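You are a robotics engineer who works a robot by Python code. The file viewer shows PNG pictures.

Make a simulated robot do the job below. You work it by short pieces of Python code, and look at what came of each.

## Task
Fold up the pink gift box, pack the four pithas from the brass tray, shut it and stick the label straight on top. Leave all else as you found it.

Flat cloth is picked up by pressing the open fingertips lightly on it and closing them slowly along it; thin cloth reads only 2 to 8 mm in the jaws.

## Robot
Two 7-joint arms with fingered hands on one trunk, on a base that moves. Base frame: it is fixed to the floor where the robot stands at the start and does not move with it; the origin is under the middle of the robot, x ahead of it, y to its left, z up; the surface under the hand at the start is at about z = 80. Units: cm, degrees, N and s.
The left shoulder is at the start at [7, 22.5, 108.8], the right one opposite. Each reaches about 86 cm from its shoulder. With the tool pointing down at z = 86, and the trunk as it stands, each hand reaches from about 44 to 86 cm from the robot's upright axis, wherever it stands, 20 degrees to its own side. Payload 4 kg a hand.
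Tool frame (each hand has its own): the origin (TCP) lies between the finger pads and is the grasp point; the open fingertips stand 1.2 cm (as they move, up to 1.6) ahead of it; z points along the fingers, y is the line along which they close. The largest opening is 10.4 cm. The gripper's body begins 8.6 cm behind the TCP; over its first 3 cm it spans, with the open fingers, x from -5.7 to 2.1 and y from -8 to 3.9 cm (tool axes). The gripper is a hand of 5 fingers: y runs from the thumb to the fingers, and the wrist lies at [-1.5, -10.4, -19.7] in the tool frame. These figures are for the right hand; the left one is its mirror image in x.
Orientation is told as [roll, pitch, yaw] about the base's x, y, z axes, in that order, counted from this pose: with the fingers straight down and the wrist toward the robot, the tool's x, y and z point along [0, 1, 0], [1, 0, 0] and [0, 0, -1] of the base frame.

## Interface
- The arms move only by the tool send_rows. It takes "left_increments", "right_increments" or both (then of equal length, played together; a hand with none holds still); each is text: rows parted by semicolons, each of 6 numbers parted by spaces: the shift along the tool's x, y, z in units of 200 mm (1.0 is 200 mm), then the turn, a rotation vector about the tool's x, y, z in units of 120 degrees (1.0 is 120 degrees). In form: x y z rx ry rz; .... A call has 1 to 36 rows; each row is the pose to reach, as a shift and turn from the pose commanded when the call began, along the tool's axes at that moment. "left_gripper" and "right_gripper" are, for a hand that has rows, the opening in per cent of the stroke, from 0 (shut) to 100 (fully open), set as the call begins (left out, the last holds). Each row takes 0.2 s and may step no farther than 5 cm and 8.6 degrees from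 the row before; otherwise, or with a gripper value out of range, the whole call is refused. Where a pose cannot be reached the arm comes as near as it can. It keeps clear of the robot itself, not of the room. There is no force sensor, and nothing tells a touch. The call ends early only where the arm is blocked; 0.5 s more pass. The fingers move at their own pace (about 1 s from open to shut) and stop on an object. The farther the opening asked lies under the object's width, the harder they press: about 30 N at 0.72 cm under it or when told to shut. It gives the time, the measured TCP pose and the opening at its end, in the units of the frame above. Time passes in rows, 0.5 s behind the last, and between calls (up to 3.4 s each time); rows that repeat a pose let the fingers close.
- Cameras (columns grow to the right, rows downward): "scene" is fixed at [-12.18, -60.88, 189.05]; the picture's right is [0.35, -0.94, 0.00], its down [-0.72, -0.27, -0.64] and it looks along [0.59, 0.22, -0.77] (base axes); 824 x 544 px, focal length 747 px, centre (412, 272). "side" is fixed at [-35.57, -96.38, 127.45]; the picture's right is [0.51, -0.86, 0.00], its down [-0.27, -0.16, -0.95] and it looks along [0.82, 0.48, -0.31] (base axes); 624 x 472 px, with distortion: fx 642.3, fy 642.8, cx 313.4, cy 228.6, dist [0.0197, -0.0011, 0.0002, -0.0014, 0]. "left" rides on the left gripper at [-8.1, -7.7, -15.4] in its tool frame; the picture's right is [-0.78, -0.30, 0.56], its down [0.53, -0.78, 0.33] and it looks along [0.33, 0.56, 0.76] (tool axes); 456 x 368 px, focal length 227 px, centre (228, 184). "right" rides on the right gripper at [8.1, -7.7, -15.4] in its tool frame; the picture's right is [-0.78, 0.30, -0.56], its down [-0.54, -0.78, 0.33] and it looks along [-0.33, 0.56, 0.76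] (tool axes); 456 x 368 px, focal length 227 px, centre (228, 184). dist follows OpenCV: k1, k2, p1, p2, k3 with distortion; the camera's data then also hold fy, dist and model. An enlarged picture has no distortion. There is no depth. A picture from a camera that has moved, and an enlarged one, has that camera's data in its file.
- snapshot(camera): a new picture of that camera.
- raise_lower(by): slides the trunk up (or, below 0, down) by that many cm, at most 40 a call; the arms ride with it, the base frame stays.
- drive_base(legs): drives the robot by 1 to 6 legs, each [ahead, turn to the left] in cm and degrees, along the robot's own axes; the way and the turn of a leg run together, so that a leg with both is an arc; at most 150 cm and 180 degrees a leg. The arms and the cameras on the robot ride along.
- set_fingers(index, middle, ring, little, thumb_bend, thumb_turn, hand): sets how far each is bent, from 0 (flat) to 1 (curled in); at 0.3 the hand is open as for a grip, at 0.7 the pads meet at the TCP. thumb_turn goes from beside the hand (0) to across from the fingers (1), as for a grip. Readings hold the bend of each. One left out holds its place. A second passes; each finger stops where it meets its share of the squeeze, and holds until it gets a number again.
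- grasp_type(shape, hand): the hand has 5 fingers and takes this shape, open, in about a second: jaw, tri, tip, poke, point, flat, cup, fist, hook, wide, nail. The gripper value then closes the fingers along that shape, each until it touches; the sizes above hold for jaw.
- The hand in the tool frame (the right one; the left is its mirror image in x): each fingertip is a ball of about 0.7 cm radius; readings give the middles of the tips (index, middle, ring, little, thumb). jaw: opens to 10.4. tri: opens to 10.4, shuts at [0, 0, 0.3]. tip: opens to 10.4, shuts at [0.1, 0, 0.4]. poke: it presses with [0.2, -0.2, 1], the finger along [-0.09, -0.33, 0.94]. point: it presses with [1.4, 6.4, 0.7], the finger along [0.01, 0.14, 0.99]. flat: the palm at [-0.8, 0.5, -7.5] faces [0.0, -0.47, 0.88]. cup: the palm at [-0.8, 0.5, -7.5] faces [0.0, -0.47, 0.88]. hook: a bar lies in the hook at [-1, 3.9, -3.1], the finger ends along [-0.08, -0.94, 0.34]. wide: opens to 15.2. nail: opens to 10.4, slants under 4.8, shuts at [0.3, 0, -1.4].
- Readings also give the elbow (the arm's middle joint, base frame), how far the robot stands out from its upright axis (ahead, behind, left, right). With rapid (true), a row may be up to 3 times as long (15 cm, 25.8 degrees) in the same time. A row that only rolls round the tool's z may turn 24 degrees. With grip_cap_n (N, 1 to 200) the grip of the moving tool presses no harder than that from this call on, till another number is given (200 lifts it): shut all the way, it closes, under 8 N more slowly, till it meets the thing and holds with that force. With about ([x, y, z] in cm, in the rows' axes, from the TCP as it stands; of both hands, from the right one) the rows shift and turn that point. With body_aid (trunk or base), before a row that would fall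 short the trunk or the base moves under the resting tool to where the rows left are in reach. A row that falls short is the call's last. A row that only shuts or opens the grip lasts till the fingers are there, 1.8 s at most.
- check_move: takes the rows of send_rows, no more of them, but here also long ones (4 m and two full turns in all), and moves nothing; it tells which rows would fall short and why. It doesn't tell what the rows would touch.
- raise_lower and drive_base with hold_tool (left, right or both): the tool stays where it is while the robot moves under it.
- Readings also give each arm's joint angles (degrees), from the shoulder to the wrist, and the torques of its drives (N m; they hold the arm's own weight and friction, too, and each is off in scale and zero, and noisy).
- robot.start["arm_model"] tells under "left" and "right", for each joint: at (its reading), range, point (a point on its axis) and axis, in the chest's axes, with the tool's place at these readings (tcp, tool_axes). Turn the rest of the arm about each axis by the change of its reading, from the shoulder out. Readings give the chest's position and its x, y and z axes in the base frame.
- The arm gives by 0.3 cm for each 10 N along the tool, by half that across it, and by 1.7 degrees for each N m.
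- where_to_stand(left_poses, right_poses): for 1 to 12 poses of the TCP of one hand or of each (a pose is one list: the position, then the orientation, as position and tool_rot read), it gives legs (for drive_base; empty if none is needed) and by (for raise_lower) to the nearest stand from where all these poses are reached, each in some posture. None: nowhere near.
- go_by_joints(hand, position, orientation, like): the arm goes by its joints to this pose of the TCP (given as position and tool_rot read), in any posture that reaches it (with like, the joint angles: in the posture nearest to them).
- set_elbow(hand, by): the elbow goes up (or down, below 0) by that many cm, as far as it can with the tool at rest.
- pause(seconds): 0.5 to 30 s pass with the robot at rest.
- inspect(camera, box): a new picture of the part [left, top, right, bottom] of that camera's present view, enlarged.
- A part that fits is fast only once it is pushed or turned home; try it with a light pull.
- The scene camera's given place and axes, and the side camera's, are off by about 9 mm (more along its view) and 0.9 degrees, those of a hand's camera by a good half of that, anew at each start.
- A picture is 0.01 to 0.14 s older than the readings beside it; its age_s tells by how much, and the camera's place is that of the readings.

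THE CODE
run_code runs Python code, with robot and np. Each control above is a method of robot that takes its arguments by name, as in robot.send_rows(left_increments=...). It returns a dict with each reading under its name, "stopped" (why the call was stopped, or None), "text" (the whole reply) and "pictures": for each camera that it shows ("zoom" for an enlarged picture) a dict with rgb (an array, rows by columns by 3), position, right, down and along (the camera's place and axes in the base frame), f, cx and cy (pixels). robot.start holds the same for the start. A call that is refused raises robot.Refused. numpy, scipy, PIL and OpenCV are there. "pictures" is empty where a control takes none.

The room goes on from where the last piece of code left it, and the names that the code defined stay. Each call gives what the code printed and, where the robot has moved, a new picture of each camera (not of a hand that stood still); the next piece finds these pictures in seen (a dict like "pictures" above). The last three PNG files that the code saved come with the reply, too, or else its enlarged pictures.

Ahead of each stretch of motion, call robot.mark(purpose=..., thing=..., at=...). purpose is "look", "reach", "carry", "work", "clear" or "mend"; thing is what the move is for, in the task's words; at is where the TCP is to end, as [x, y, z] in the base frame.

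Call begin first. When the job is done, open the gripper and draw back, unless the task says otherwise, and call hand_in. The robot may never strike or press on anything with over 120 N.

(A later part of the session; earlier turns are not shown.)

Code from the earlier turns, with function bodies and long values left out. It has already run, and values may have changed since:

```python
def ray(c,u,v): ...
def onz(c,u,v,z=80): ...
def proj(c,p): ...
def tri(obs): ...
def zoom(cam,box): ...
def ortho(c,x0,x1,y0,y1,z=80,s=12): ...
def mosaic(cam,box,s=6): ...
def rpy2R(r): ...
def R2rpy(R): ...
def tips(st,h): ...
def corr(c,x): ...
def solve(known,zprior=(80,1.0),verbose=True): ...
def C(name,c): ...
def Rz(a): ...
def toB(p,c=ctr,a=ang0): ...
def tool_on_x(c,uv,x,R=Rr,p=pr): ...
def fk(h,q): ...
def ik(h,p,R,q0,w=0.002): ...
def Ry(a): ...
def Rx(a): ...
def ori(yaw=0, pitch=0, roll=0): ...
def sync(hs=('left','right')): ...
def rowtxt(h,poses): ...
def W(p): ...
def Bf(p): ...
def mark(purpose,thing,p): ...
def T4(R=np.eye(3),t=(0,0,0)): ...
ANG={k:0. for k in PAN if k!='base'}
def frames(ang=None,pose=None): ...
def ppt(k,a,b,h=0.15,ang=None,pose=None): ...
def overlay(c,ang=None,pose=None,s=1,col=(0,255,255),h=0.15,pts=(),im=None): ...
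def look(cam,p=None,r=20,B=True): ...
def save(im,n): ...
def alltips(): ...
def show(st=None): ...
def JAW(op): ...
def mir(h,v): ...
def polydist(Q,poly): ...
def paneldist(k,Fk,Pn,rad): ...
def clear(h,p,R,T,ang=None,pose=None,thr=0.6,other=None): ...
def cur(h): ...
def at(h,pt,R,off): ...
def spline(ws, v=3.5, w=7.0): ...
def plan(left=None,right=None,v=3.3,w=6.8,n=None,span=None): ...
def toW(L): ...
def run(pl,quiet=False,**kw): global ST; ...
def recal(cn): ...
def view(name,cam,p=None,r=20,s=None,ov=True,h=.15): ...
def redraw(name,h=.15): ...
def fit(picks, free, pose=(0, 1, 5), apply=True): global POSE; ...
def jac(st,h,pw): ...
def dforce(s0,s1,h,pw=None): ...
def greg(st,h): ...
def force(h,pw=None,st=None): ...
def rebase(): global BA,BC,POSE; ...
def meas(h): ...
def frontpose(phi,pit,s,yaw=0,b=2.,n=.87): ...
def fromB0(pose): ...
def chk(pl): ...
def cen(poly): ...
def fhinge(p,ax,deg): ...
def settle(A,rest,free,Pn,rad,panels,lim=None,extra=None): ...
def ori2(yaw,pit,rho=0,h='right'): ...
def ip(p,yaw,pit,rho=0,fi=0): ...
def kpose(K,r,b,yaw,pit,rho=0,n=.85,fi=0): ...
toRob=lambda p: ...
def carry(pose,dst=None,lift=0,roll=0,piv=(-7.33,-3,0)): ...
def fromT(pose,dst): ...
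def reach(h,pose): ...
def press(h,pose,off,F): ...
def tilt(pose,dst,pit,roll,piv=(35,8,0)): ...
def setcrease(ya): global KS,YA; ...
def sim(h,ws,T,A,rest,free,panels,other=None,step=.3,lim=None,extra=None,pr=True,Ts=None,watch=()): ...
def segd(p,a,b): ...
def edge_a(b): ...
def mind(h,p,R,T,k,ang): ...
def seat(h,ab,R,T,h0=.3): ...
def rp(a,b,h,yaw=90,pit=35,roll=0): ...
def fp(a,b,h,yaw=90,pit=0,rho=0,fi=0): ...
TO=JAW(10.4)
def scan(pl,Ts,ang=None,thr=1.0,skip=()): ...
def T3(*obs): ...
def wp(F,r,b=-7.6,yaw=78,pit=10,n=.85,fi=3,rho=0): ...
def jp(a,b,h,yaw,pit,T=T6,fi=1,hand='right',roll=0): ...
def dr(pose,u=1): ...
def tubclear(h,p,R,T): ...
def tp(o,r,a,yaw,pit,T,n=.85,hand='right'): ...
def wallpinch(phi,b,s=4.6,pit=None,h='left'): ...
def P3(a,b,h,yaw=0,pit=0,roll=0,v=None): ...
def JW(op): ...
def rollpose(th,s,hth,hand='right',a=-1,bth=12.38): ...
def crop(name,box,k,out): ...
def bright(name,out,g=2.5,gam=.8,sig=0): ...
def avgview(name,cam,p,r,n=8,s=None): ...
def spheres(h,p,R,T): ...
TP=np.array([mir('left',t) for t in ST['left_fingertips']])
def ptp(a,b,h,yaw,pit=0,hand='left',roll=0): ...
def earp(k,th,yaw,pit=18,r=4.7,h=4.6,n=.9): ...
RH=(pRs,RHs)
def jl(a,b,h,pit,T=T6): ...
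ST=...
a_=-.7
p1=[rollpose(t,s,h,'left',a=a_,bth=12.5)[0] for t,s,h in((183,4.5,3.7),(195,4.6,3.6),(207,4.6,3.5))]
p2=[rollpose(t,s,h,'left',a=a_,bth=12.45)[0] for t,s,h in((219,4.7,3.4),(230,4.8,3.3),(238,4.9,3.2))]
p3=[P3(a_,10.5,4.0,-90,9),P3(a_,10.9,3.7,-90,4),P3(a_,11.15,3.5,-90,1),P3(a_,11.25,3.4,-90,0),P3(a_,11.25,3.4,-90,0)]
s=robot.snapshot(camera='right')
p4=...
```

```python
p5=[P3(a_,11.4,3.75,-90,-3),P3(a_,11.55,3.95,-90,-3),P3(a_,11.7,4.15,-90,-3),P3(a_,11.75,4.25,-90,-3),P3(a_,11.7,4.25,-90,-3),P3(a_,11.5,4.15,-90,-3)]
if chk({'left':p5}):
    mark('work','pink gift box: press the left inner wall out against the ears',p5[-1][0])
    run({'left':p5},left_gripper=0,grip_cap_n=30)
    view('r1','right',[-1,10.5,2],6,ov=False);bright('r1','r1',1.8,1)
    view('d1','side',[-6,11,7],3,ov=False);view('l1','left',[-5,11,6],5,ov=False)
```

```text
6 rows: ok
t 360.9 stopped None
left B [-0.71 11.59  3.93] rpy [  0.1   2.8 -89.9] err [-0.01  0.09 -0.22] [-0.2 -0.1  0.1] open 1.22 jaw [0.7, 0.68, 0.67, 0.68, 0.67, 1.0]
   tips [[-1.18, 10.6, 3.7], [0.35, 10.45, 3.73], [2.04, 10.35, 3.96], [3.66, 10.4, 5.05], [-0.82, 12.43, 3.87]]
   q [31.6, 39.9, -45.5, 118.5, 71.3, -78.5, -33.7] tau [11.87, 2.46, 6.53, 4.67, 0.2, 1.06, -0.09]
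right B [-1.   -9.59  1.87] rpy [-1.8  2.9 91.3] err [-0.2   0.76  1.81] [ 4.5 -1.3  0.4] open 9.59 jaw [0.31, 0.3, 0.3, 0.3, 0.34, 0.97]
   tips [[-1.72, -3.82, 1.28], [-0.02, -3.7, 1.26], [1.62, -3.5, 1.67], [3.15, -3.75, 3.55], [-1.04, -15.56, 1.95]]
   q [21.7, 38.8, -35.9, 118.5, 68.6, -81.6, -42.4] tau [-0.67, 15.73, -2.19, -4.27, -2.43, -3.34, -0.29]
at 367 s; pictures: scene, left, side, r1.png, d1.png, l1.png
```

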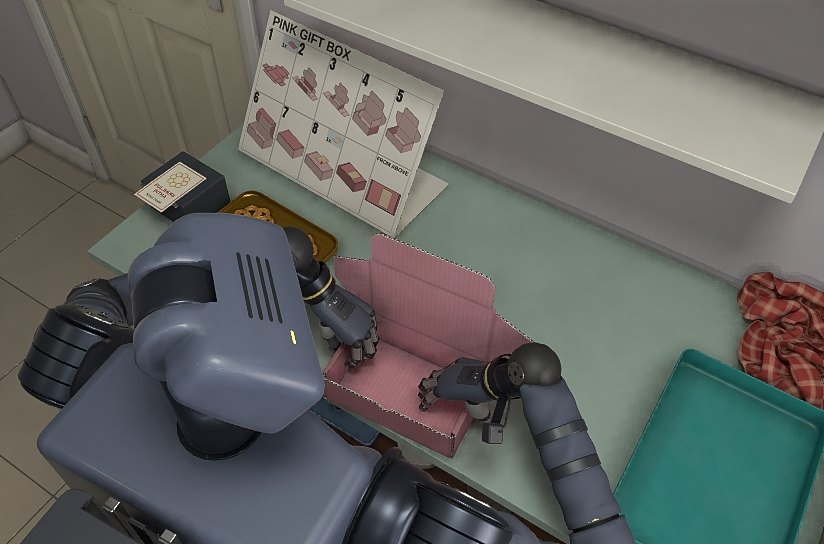

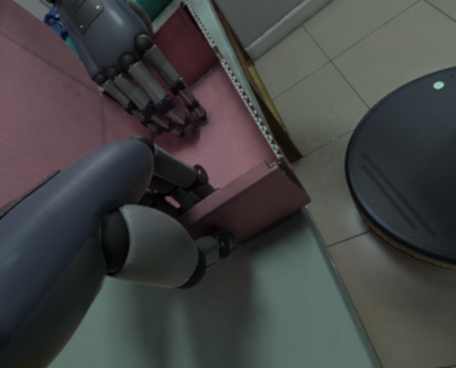

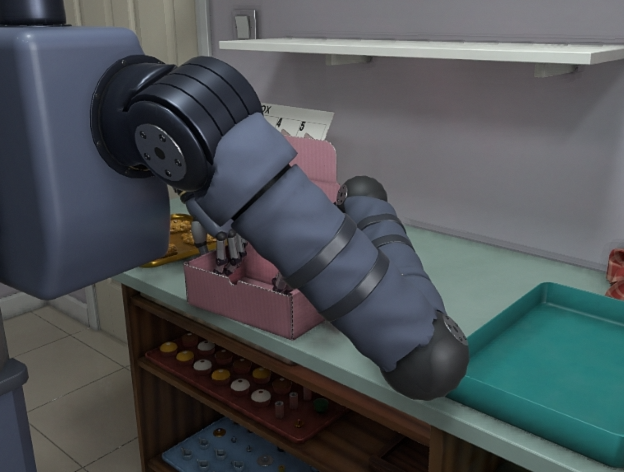

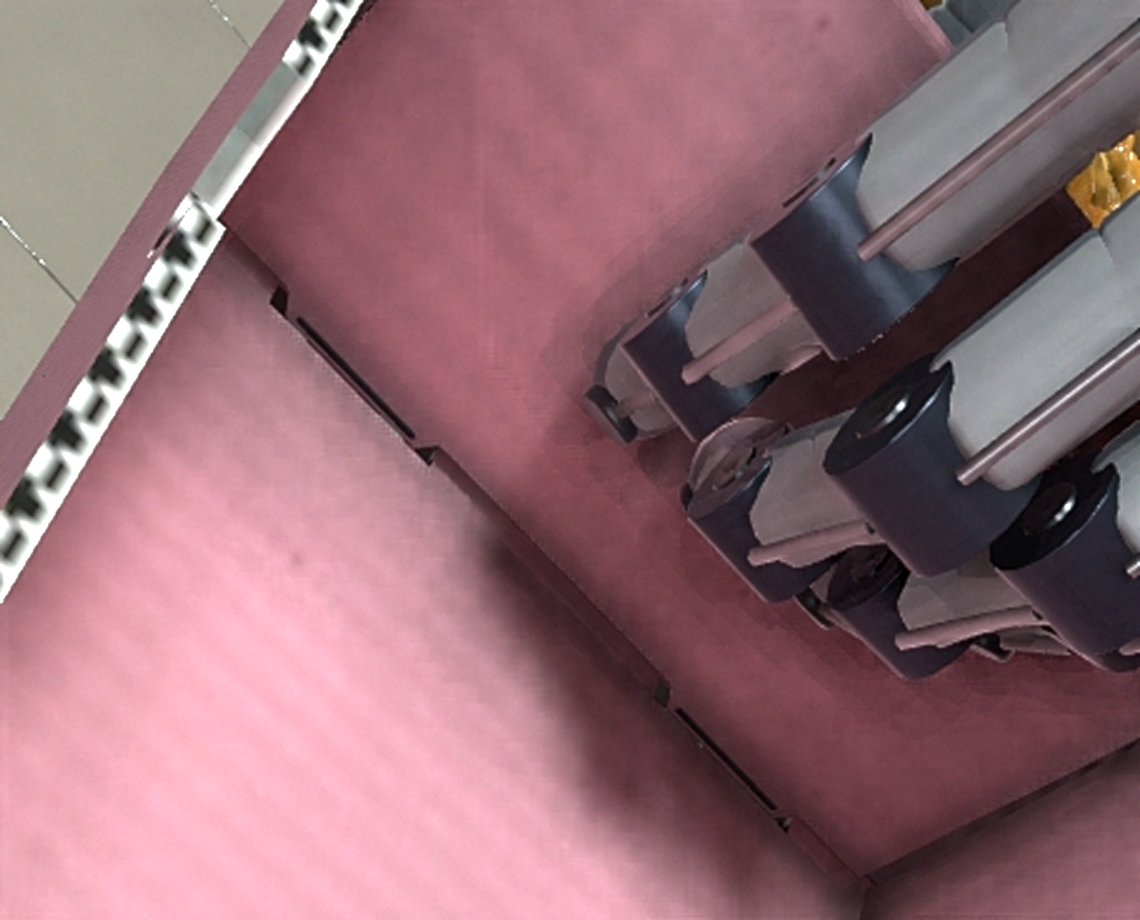

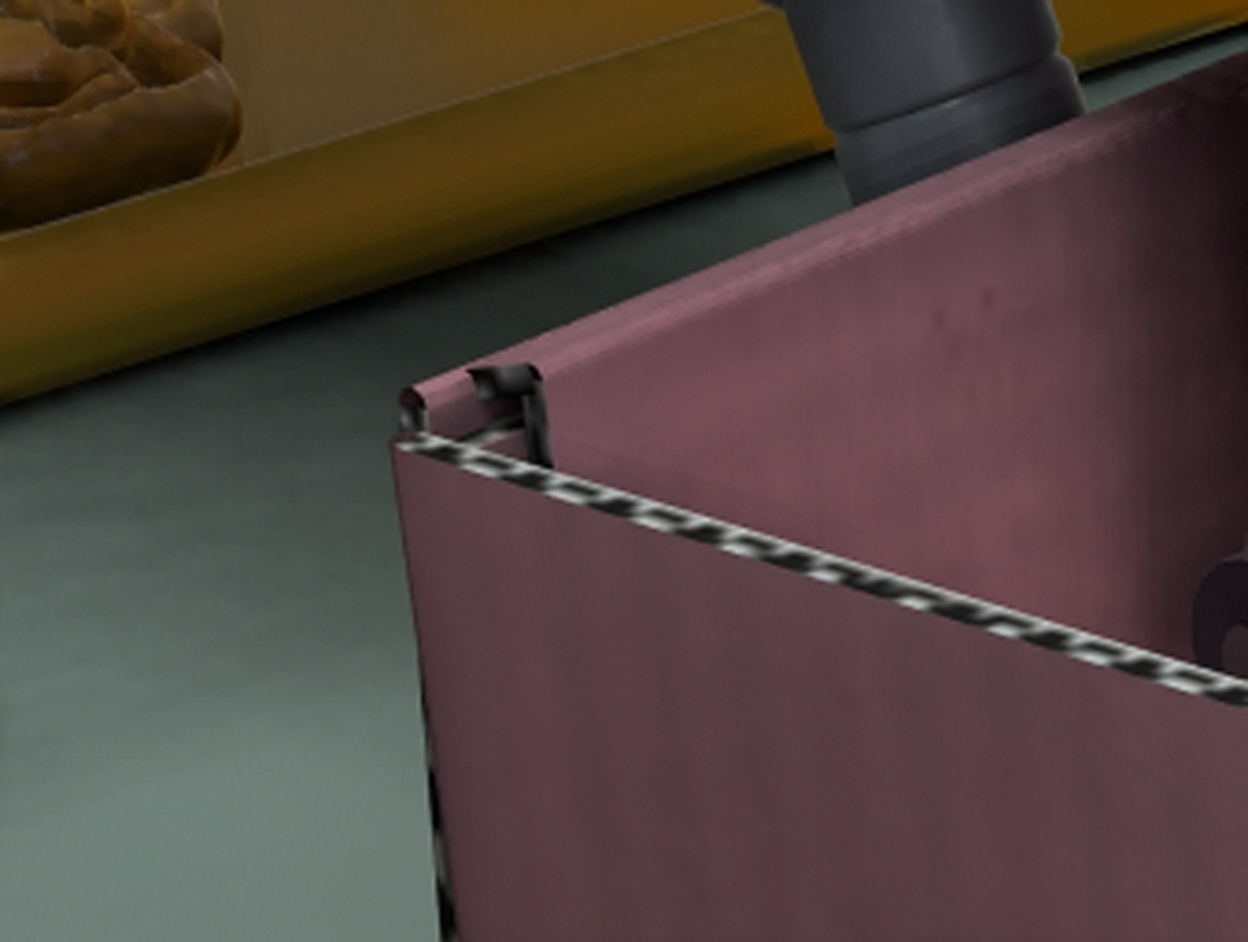

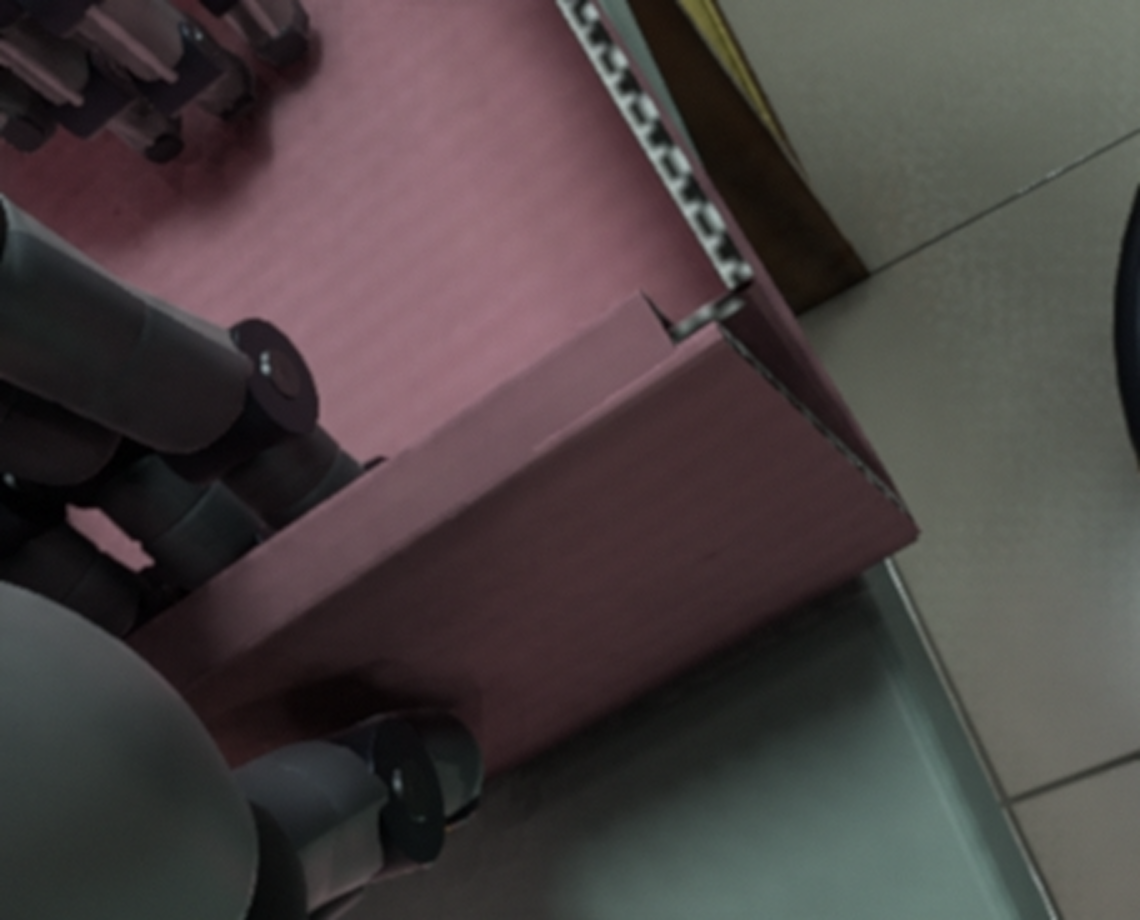

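```python
ANG.update(oL=90,rL=68,iL=112)
PT=np.array([1.44,6.4,-0.05]);TP[0]=PT
TL=np.array([mir('left',t) for t in ST['left_fingertips']])
H1=ptp(-6.0,11.1,11.8,44,2,'right')
RR=ori(90,-2)
ws=[press('right',RH,[-.3,5.85,.35],[0,0,-10]),(RH[0]+[0,-.1,1.5],RR),P3(-1,-9.6,7,89,0),P3(-1.6,-8.2,11.3,83,1),P3(-4,-3.5,13.3,68,2),(H1[0]+[.8,-3.6,1.2],ori(52,2)),H1]
pl=plan(right=ws);n=len(pl['right'])
Lh=P3(a_,11.45,3.6,-90,-3);pl['left']=[P3(a_,11.5,3.85,-90,-3)]+[Lh]*(n-1)
scan({'right':pl['right']},{'left':TL,'right':TO},thr=0.9,skip=('base','table'));print([reach('right',x) for x in pl['right']])
if chk(pl):
    mark('reach','pink gift box: top of the left wall',H1[0])
    if run(pl,quiet=True,left_gripper=0,grip_cap_n=6):
        ST=robot.grasp_type(shape='point',hand='right');show();print(ST['right_fingertips'],Bf(ST['right_elbow']))
        view('l1','left',[-5.5,11,8],5,ov=False);view('r1','right',[-5.5,11,8],5,ov=False);view('s1','scene',[-3,6,6],12,ov=True)
```

```text
0 {'r': {'oR': ('thumbbase', 0.61), 'rR': ('thumbbase', 0.67)}}
9 {'r': {'hand': ('ring_tip', 'palm', 0.89)}}
10 {'r': {'hand': ('ring_tip', 'palm', 0.03)}}
[36.7, 35.6, 34.4, 32.5, 30.6, 28.4, 26.4, 24.2, 22.8, 23.4, 24.4]
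11 rows: right hand would fall short: row 9, 10 (row 9: joint 4 at its end (1 is at the shoulder); short by 2.7 cm and 6.0 degrees; another posture of the arm reaches the last pose; with body_aid the robot looks for a place from which the rows are in reach)
left
at 370 s; pictures: scene, side
```

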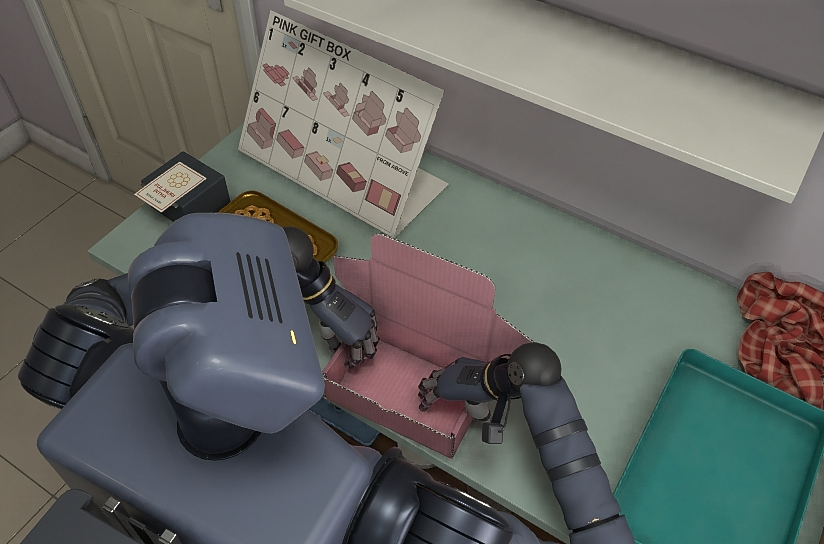

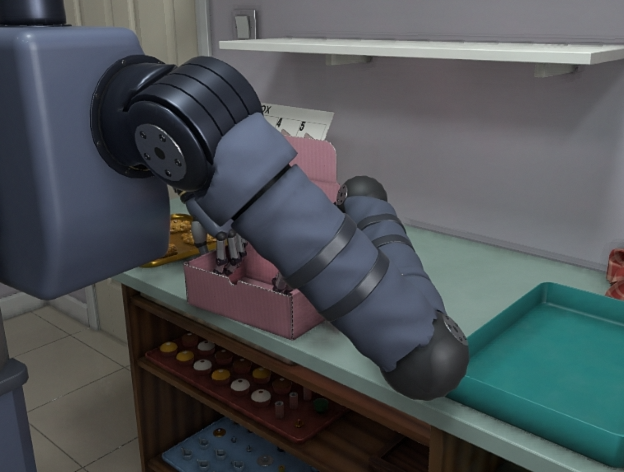

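```python
H1=ptp(-5.2,8.2,11.3,67,1,'right')
ws=[press('right',RH,[-.3,5.85,.35],[0,0,-10]),(RH[0]+[0,-.1,1.5],RR),P3(-1,-9.6,6.5,89,0),P3(-1.4,-8.6,10.2,86,0),P3(-3.2,-3.5,11.4,78,1),H1]
pl=plan(right=ws);n=len(pl['right'])
pl['left']=[P3(a_,11.5,3.85,-90,-3)]+[Lh]*(n-1)
scan({'right':pl['right']},{'left':TL,'right':TO},thr=0.9,skip=('base','table'));print([reach('right',x) for x in pl['right']])
for y in (55,60,65):
    C0=ptp(-5.5,11,8.9,y,-3,'right');print(y,reach('right',C0),clear('right',*C0,TP,thr=2,other=spheres('left',*Lh,TL)))
if chk(pl):
    mark('reach','pink gift box: top of the left wall',H1[0])
    if run(pl,quiet=True,left_gripper=0,grip_cap_n=6):
        ST=robot.grasp_type(shape='point',hand='right');show();print(ST['right_fingertips'],Bf(ST['right_elbow']))
        view('l1','left',[-5.5,11,8],5,ov=False);view('r1','right',[-5.5,11,8],5,ov=False);view('s1','scene',[-3,6,6],12,ov=True)
```

```text
0 {'r': {'oR': ('thumbbase', 0.63), 'rR': ('thumbbase', 0.69)}}
6 {'r': {'hand': ('middle_tip', 'palm', 1.24)}}
7 {'r': {'hand': ('middle_tip', 'palm', 0.43)}}
[36.7, 35.6, 34.2, 32.6, 30.9, 29.3, 27.7, 27.0]
55 27.7 {'F': ('index_tip', 1.84), 'eFL': ('index_tip', 0.72), 'oL': ('index_tip', 0.44), 'rL': ('index_tip', 0.01), 'iL': ('index_tip', 0.15)}
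60 28.3 {'F': ('index_tip', 1.84), 'eFL': ('index_tip', 0.72), 'oL': ('index_tip', 0.44), 'rL': ('index_tip', 0.01), 'iL': ('index_tip', 0.15)}
65 29.1 {'F': ('index_tip', 1.84), 'eFL': ('index_tip', 0.72), 'oL': ('index_tip', 0.44), 'rL': ('index_tip', 0.01), 'iL': ('index_tip', 0.15), 'hand': ('ring', 'palm', 1.89)}
8 rows: ok
t 376.0 stopped None
left B [-0.39 11.39  3.76] rpy [  0.1   2.6 -89.9] err [ 0.31 -0.06  0.16] [-0.4 -0.1  0.1] open 1.01 jaw [0.68, 0.68, 0.66, 0.7, 0.67, 1.0]
   tips [[-0.91, 10.33, 3.45], [0.55, 10.29, 3.41], [2.3, 10.06, 3.74], [3.91, 10.31, 4.85], [-0.48, 12.42, 3.53]]
   q [31.5, 39.8, -45.4, 118.3, 71.4, -78.3, -34.0] tau [9.14, 1.82, 3.41, 3.92, 0.31, 0.4, 0.02]
right B [-6.38  1.96 11.4 ] rpy [ 0. -1. 67.] err [-0.    0.21  0.27] [ 0. -0. -0.] open 0.02 point [0.25, 0.97, 0.96, 0.96, 1.0, 0.57]
   tips [[-4.99, 8.74, 11.71], [-5.58, 0.92, 16.75], [-4.57, -0.15, 16.98], [-3.29, -0.65, 17.52], [-6.9, 5.74, 14.19]]
   q [28.9, 22.8, -46.1, 138.3, 44.6, -94.0, 7.9] tau [8.35, 0.21, 2.83, 1.88, 0.05, 0.85, -0.06]
[[1.38, 6.79, -0.19], [-1.14, -0.55, -5.36], [-2.49, -1.13, -5.6], [-3.86, -1.08, -6.14], [1.96, 3.33, -2.73]] [-15.9555907  -31.8525742   11.32460014]
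at 376 s; pictures: scene, right, side, l1.png, r1.png, s1.png
```

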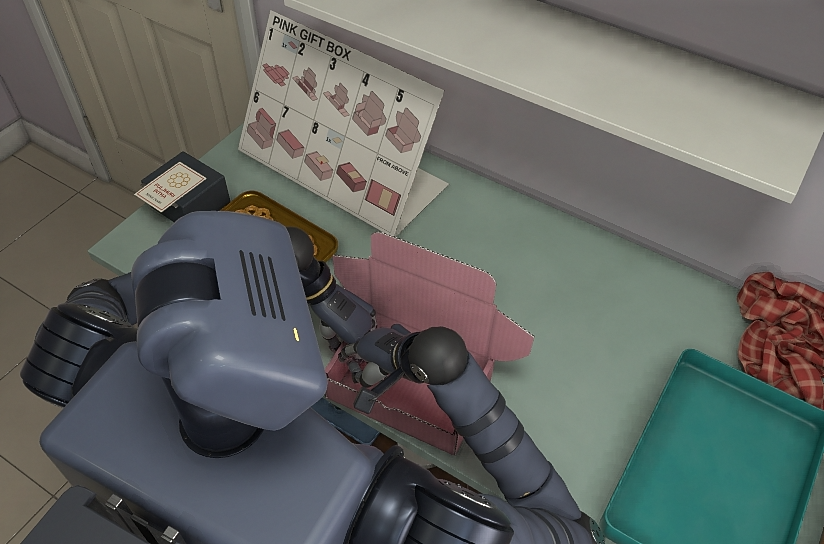

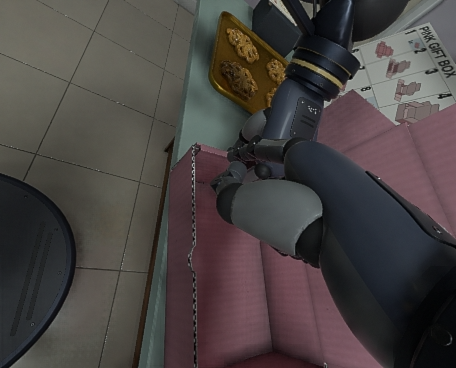

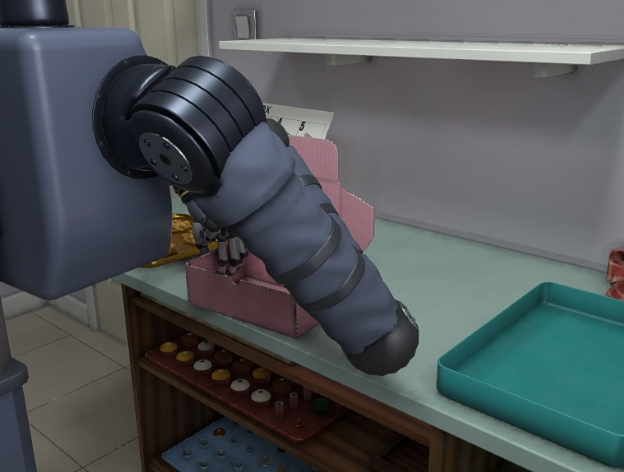

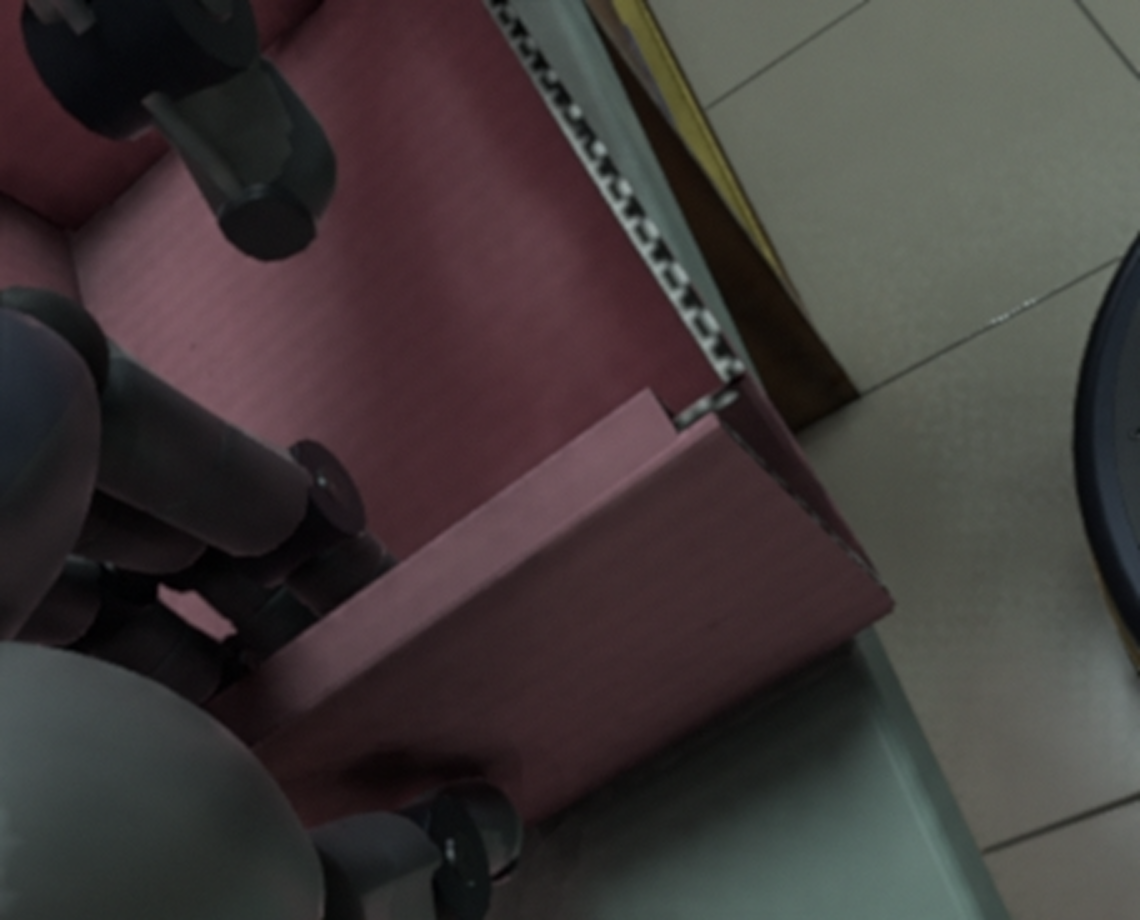

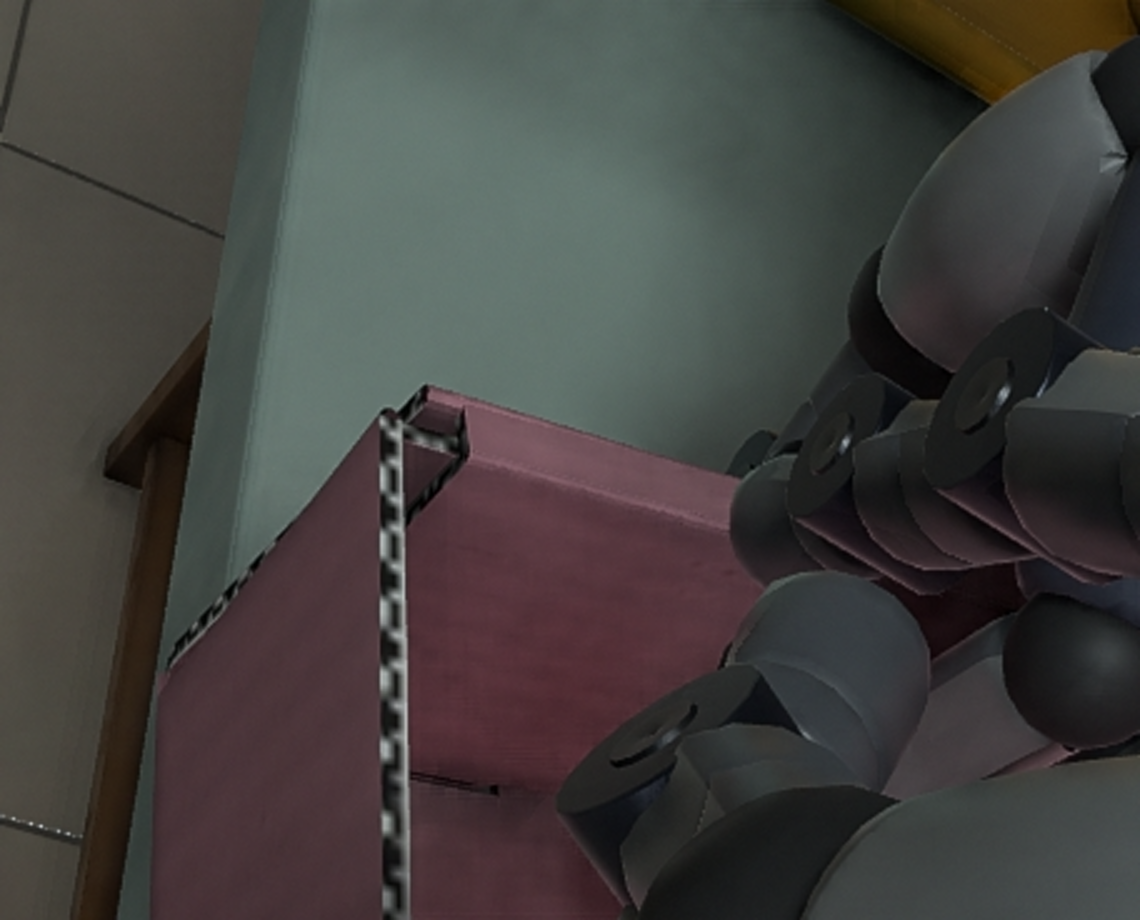

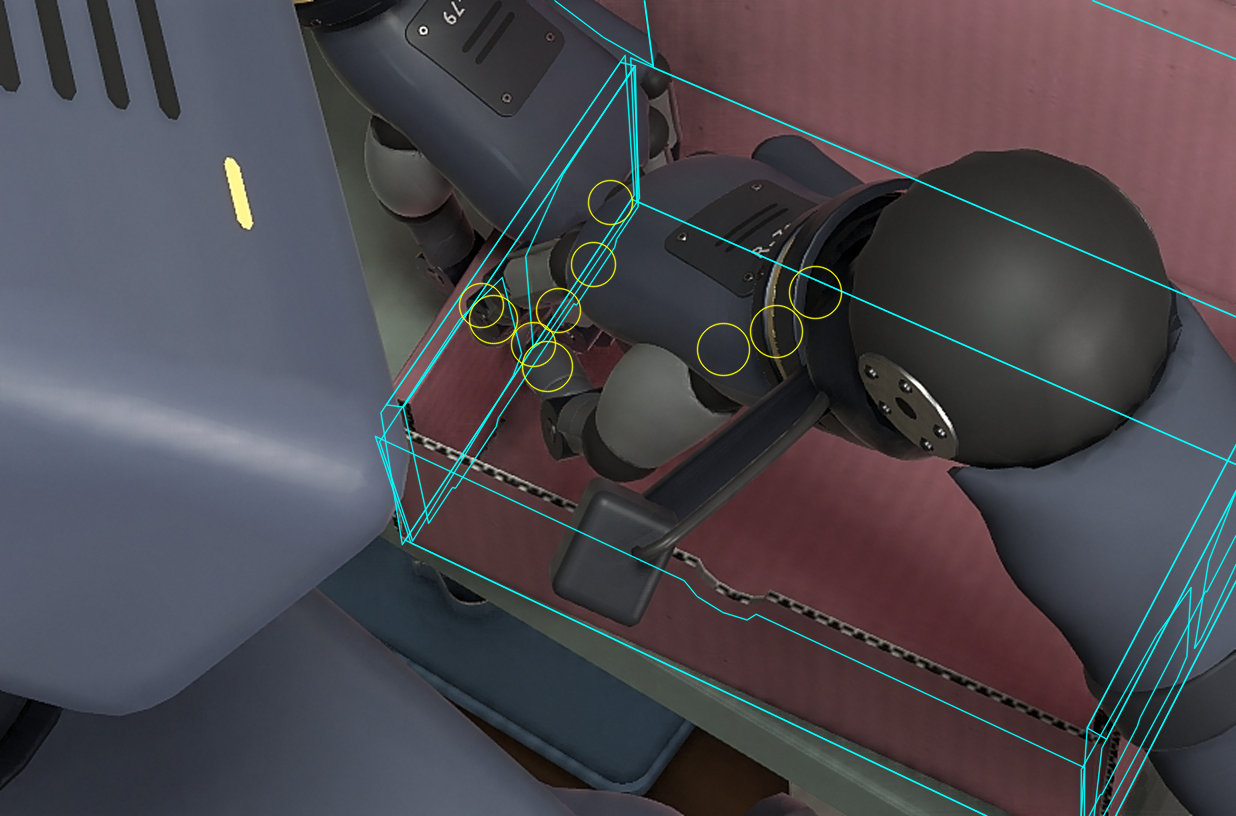

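```python
cr=T3(('l1',648,390),('r1',468,455));print(cr,T3(('l1',716,416),('r1',426,388)),T3(('l1',891,603),('r1',166,668)),edge_a(11))
bc=cr[0][1]+0.05;print(bc)
if abs(bc-10.8)<.5:
    PT=np.array([1.38,6.45,-0.05])
    C0=ptp(-5.0,bc,8.95,62,-3,'right')
    pl=plan(right=[ptp(-5.1,bc-.5,10.8,63,-1,'right'),ptp(-5.0,bc,9.8,62,-2.5,'right'),C0],v=1.6)
    pl['right']+=[press('right',C0,PT,[0,0,-f]) for f in(6,14,22,22)]
    if chk(pl):
        mark('work','pink gift box: press the left wall top down till the tabs click',C0[0])
        run(pl);print(force('right',W([-5,bc,8.2])),Bf(ST['right_elbow']))
        view('l1','left',[-5.5,11,8],4,ov=False);view('r1','right',[-4.5,11,5],5,ov=False);view('d1','side',[-6,11,7],3,ov=False)
```

```text
(array([-6.68, 10.77,  7.95]), [0.08, 0.08]) (array([-7.14, 11.47,  7.89]), [0.08, 0.08]) (array([-7.04, 11.46,  0.4 ]), [0.11, 0.11]) -6.4842190307249625
10.82
8 rows: ok
t 378.1 stopped None
left B [-0.4  11.43  3.73] rpy [  0.1   2.9 -90.1] err [ 0.3  -0.02  0.13] [-0.1 -0.1 -0.1] open 1.01 jaw [0.68, 0.68, 0.66, 0.7, 0.67, 1.0]
   tips [[-0.92, 10.37, 3.41], [0.54, 10.33, 3.37], [2.29, 10.09, 3.7], [3.91, 10.33, 4.82], [-0.29, 12.46, 3.62]]
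   q [31.5, 39.7, -45.6, 118.3, 71.1, -78.4, -34.0] tau [8.68, 1.95, 3.2, 3.98, 0.57, 0.33, 0.01]
right B [-7.21  3.78  8.63] rpy [-0.6  4.1 62. ] err [-0.1   0.36  0.77] [ 2.4 -1.1  0. ] open 0.02 point [0.23, 1.0, 1.0, 1.0, 0.98, 0.87]
   tips [[-5.27, 10.75, 8.54], [-6.58, 3.16, 14.45], [-5.35, 2.13, 15.05], [-4.24, 1.65, 15.42], [-7.15, 7.51, 11.09]]
   q [29.3, 17.9, -53.8, 134.9, 35.3, -98.2, 14.2] tau [4.56, 5.34, 0.31, -0.74, 0.15, -1.52, -0.43]
(array([ -0.5,  -0.7, -13.2]), array([-0.53,  2.03,  0.5 , -0.22,  0.02,  0.1 , -0.17])) [-15.41019389 -29.18144292  10.59460014]
at 378 s; pictures: scene, right, side, l1.png, r1.png, d1.png
```

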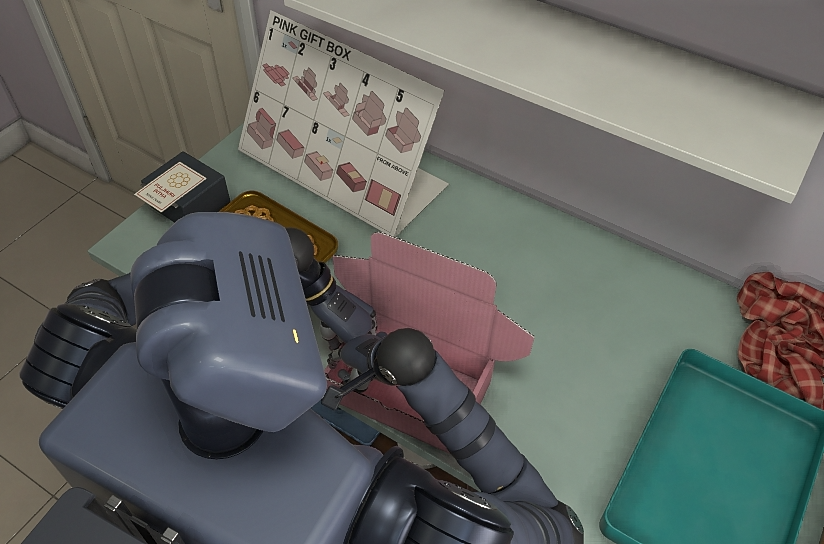

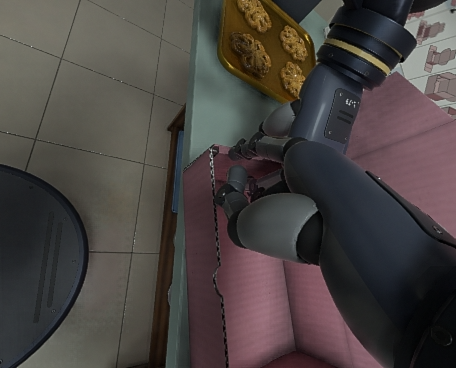

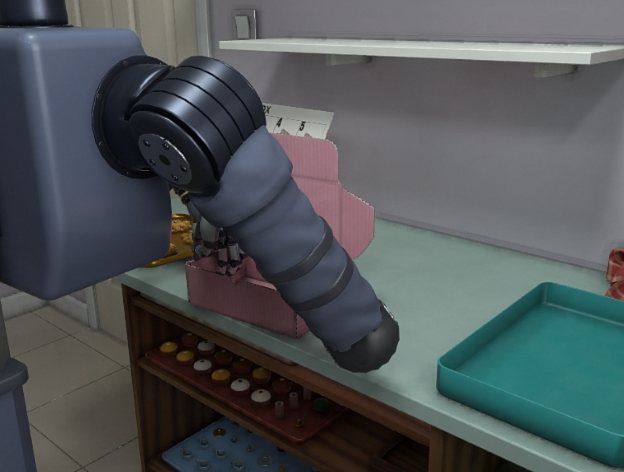

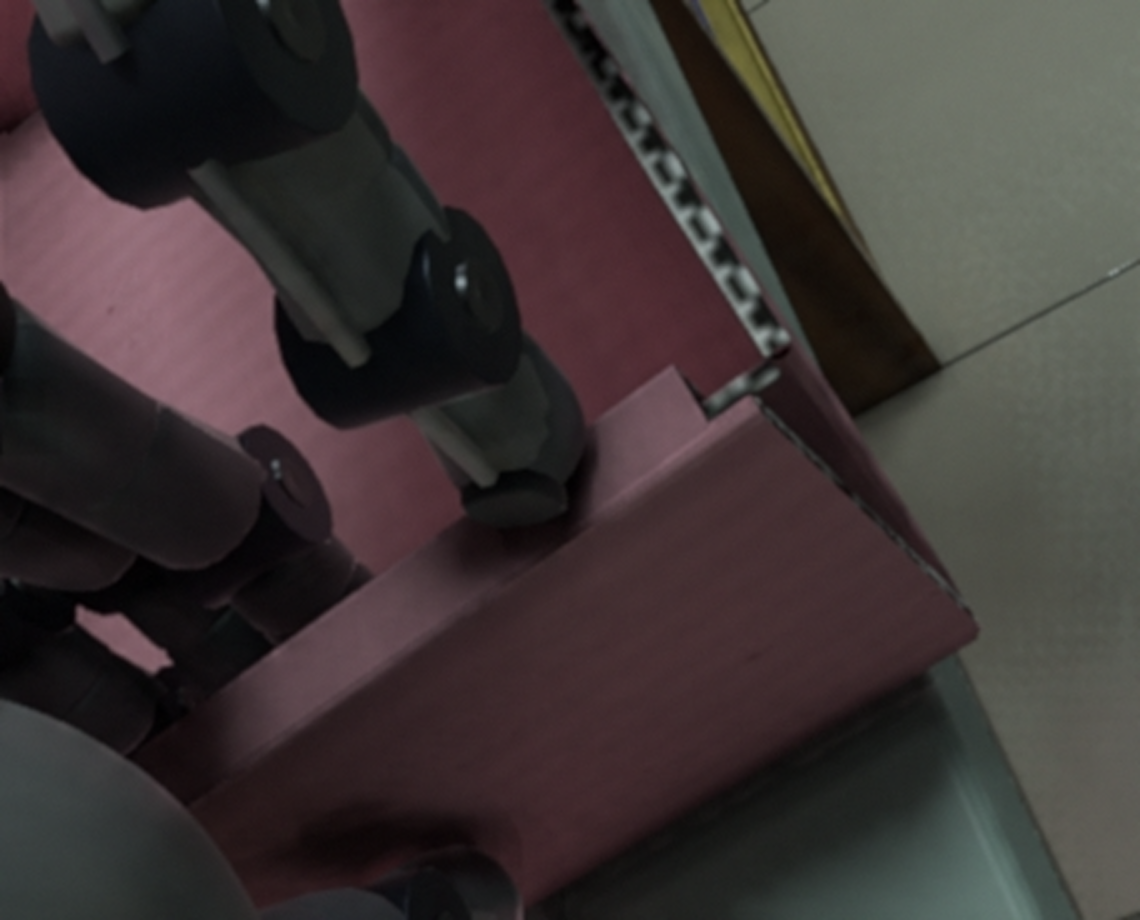

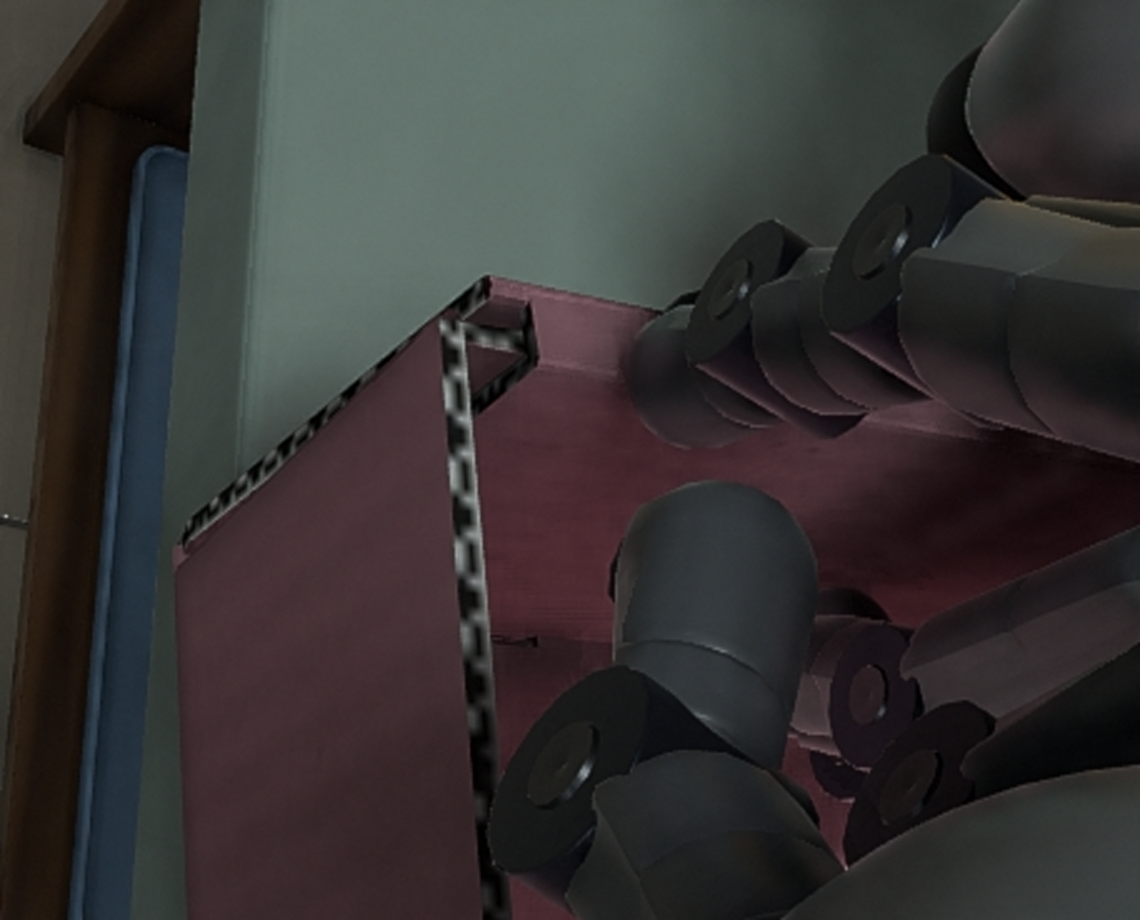

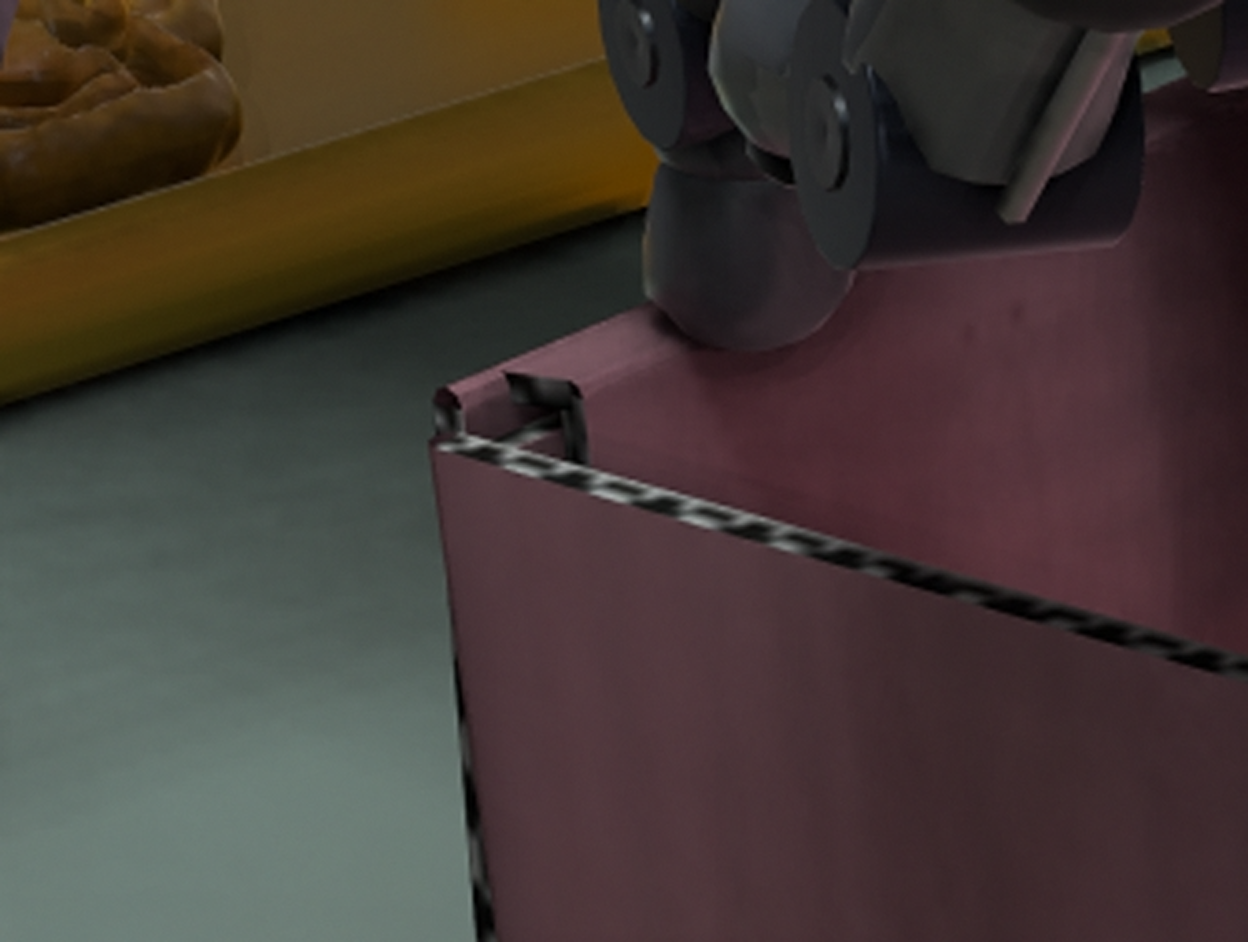

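```python
C0b=(C0[0]+[0,.2,0],C0[1])
pl={'right':[press('right',C0b,PT,[0,0,-f]) for f in(28,34,37,37)]}
if chk(pl):
    mark('work','pink gift box: press the left wall top down till the tabs click',C0[0])
    run(pl);print(force('right',W([-5,bc,8.2])),Bf(ST['right_elbow']))
    view('l1','left',[-5.5,11,8],4,ov=False);view('r1','right',[-3.5,11,1],2.5,ov=False);bright('r1','r1',3,1);view('d1','side',[-6,11,7],3,ov=False)
```

```text
4 rows: ok
t 379.4 stopped None
left B [-0.5  11.27  3.65] rpy [  0.1   2.8 -90.1] err [ 0.2  -0.18  0.05] [-0.2 -0.1 -0.1] open 0.87 jaw [0.66, 0.68, 0.66, 0.7, 0.67, 1.0]
   tips [[-1.07, 10.23, 3.36], [0.6, 10.13, 3.35], [2.18, 9.93, 3.62], [3.8, 10.17, 4.74], [-0.48, 12.19, 3.54]]
   q [31.4, 39.7, -45.7, 118.1, 71.0, -78.2, -34.2] tau [9.04, 1.8, 3.5, 4.26, 0.71, 0.27, 0.04]
right B [-7.4   3.46  8.53] rpy [-0.8  4.  62. ] err [-0.07  0.58  1.57] [ 4.9 -2.   0. ] open 0.02 point [0.21, 1.0, 1.0, 1.0, 0.98, 0.87]
   tips [[-5.33, 10.52, 8.35], [-6.79, 2.84, 14.35], [-5.57, 1.81, 14.96], [-4.46, 1.33, 15.33], [-7.35, 7.19, 10.99]]
   q [28.0, 18.4, -53.3, 135.2, 34.5, -97.8, 13.3] tau [0.7, 10.94, -2.98, -4.43, 0.58, -4.91, -0.84]
(array([ -3. ,  -6.7, -25.3]), array([-0.11,  2.12,  0.24, -0.11, -0.04,  0.11, -0.25])) [-16.47558978 -29.47372975  10.35460014]
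at 379 s; pictures: scene, right, side, l1.png, r1.png, d1.png
```

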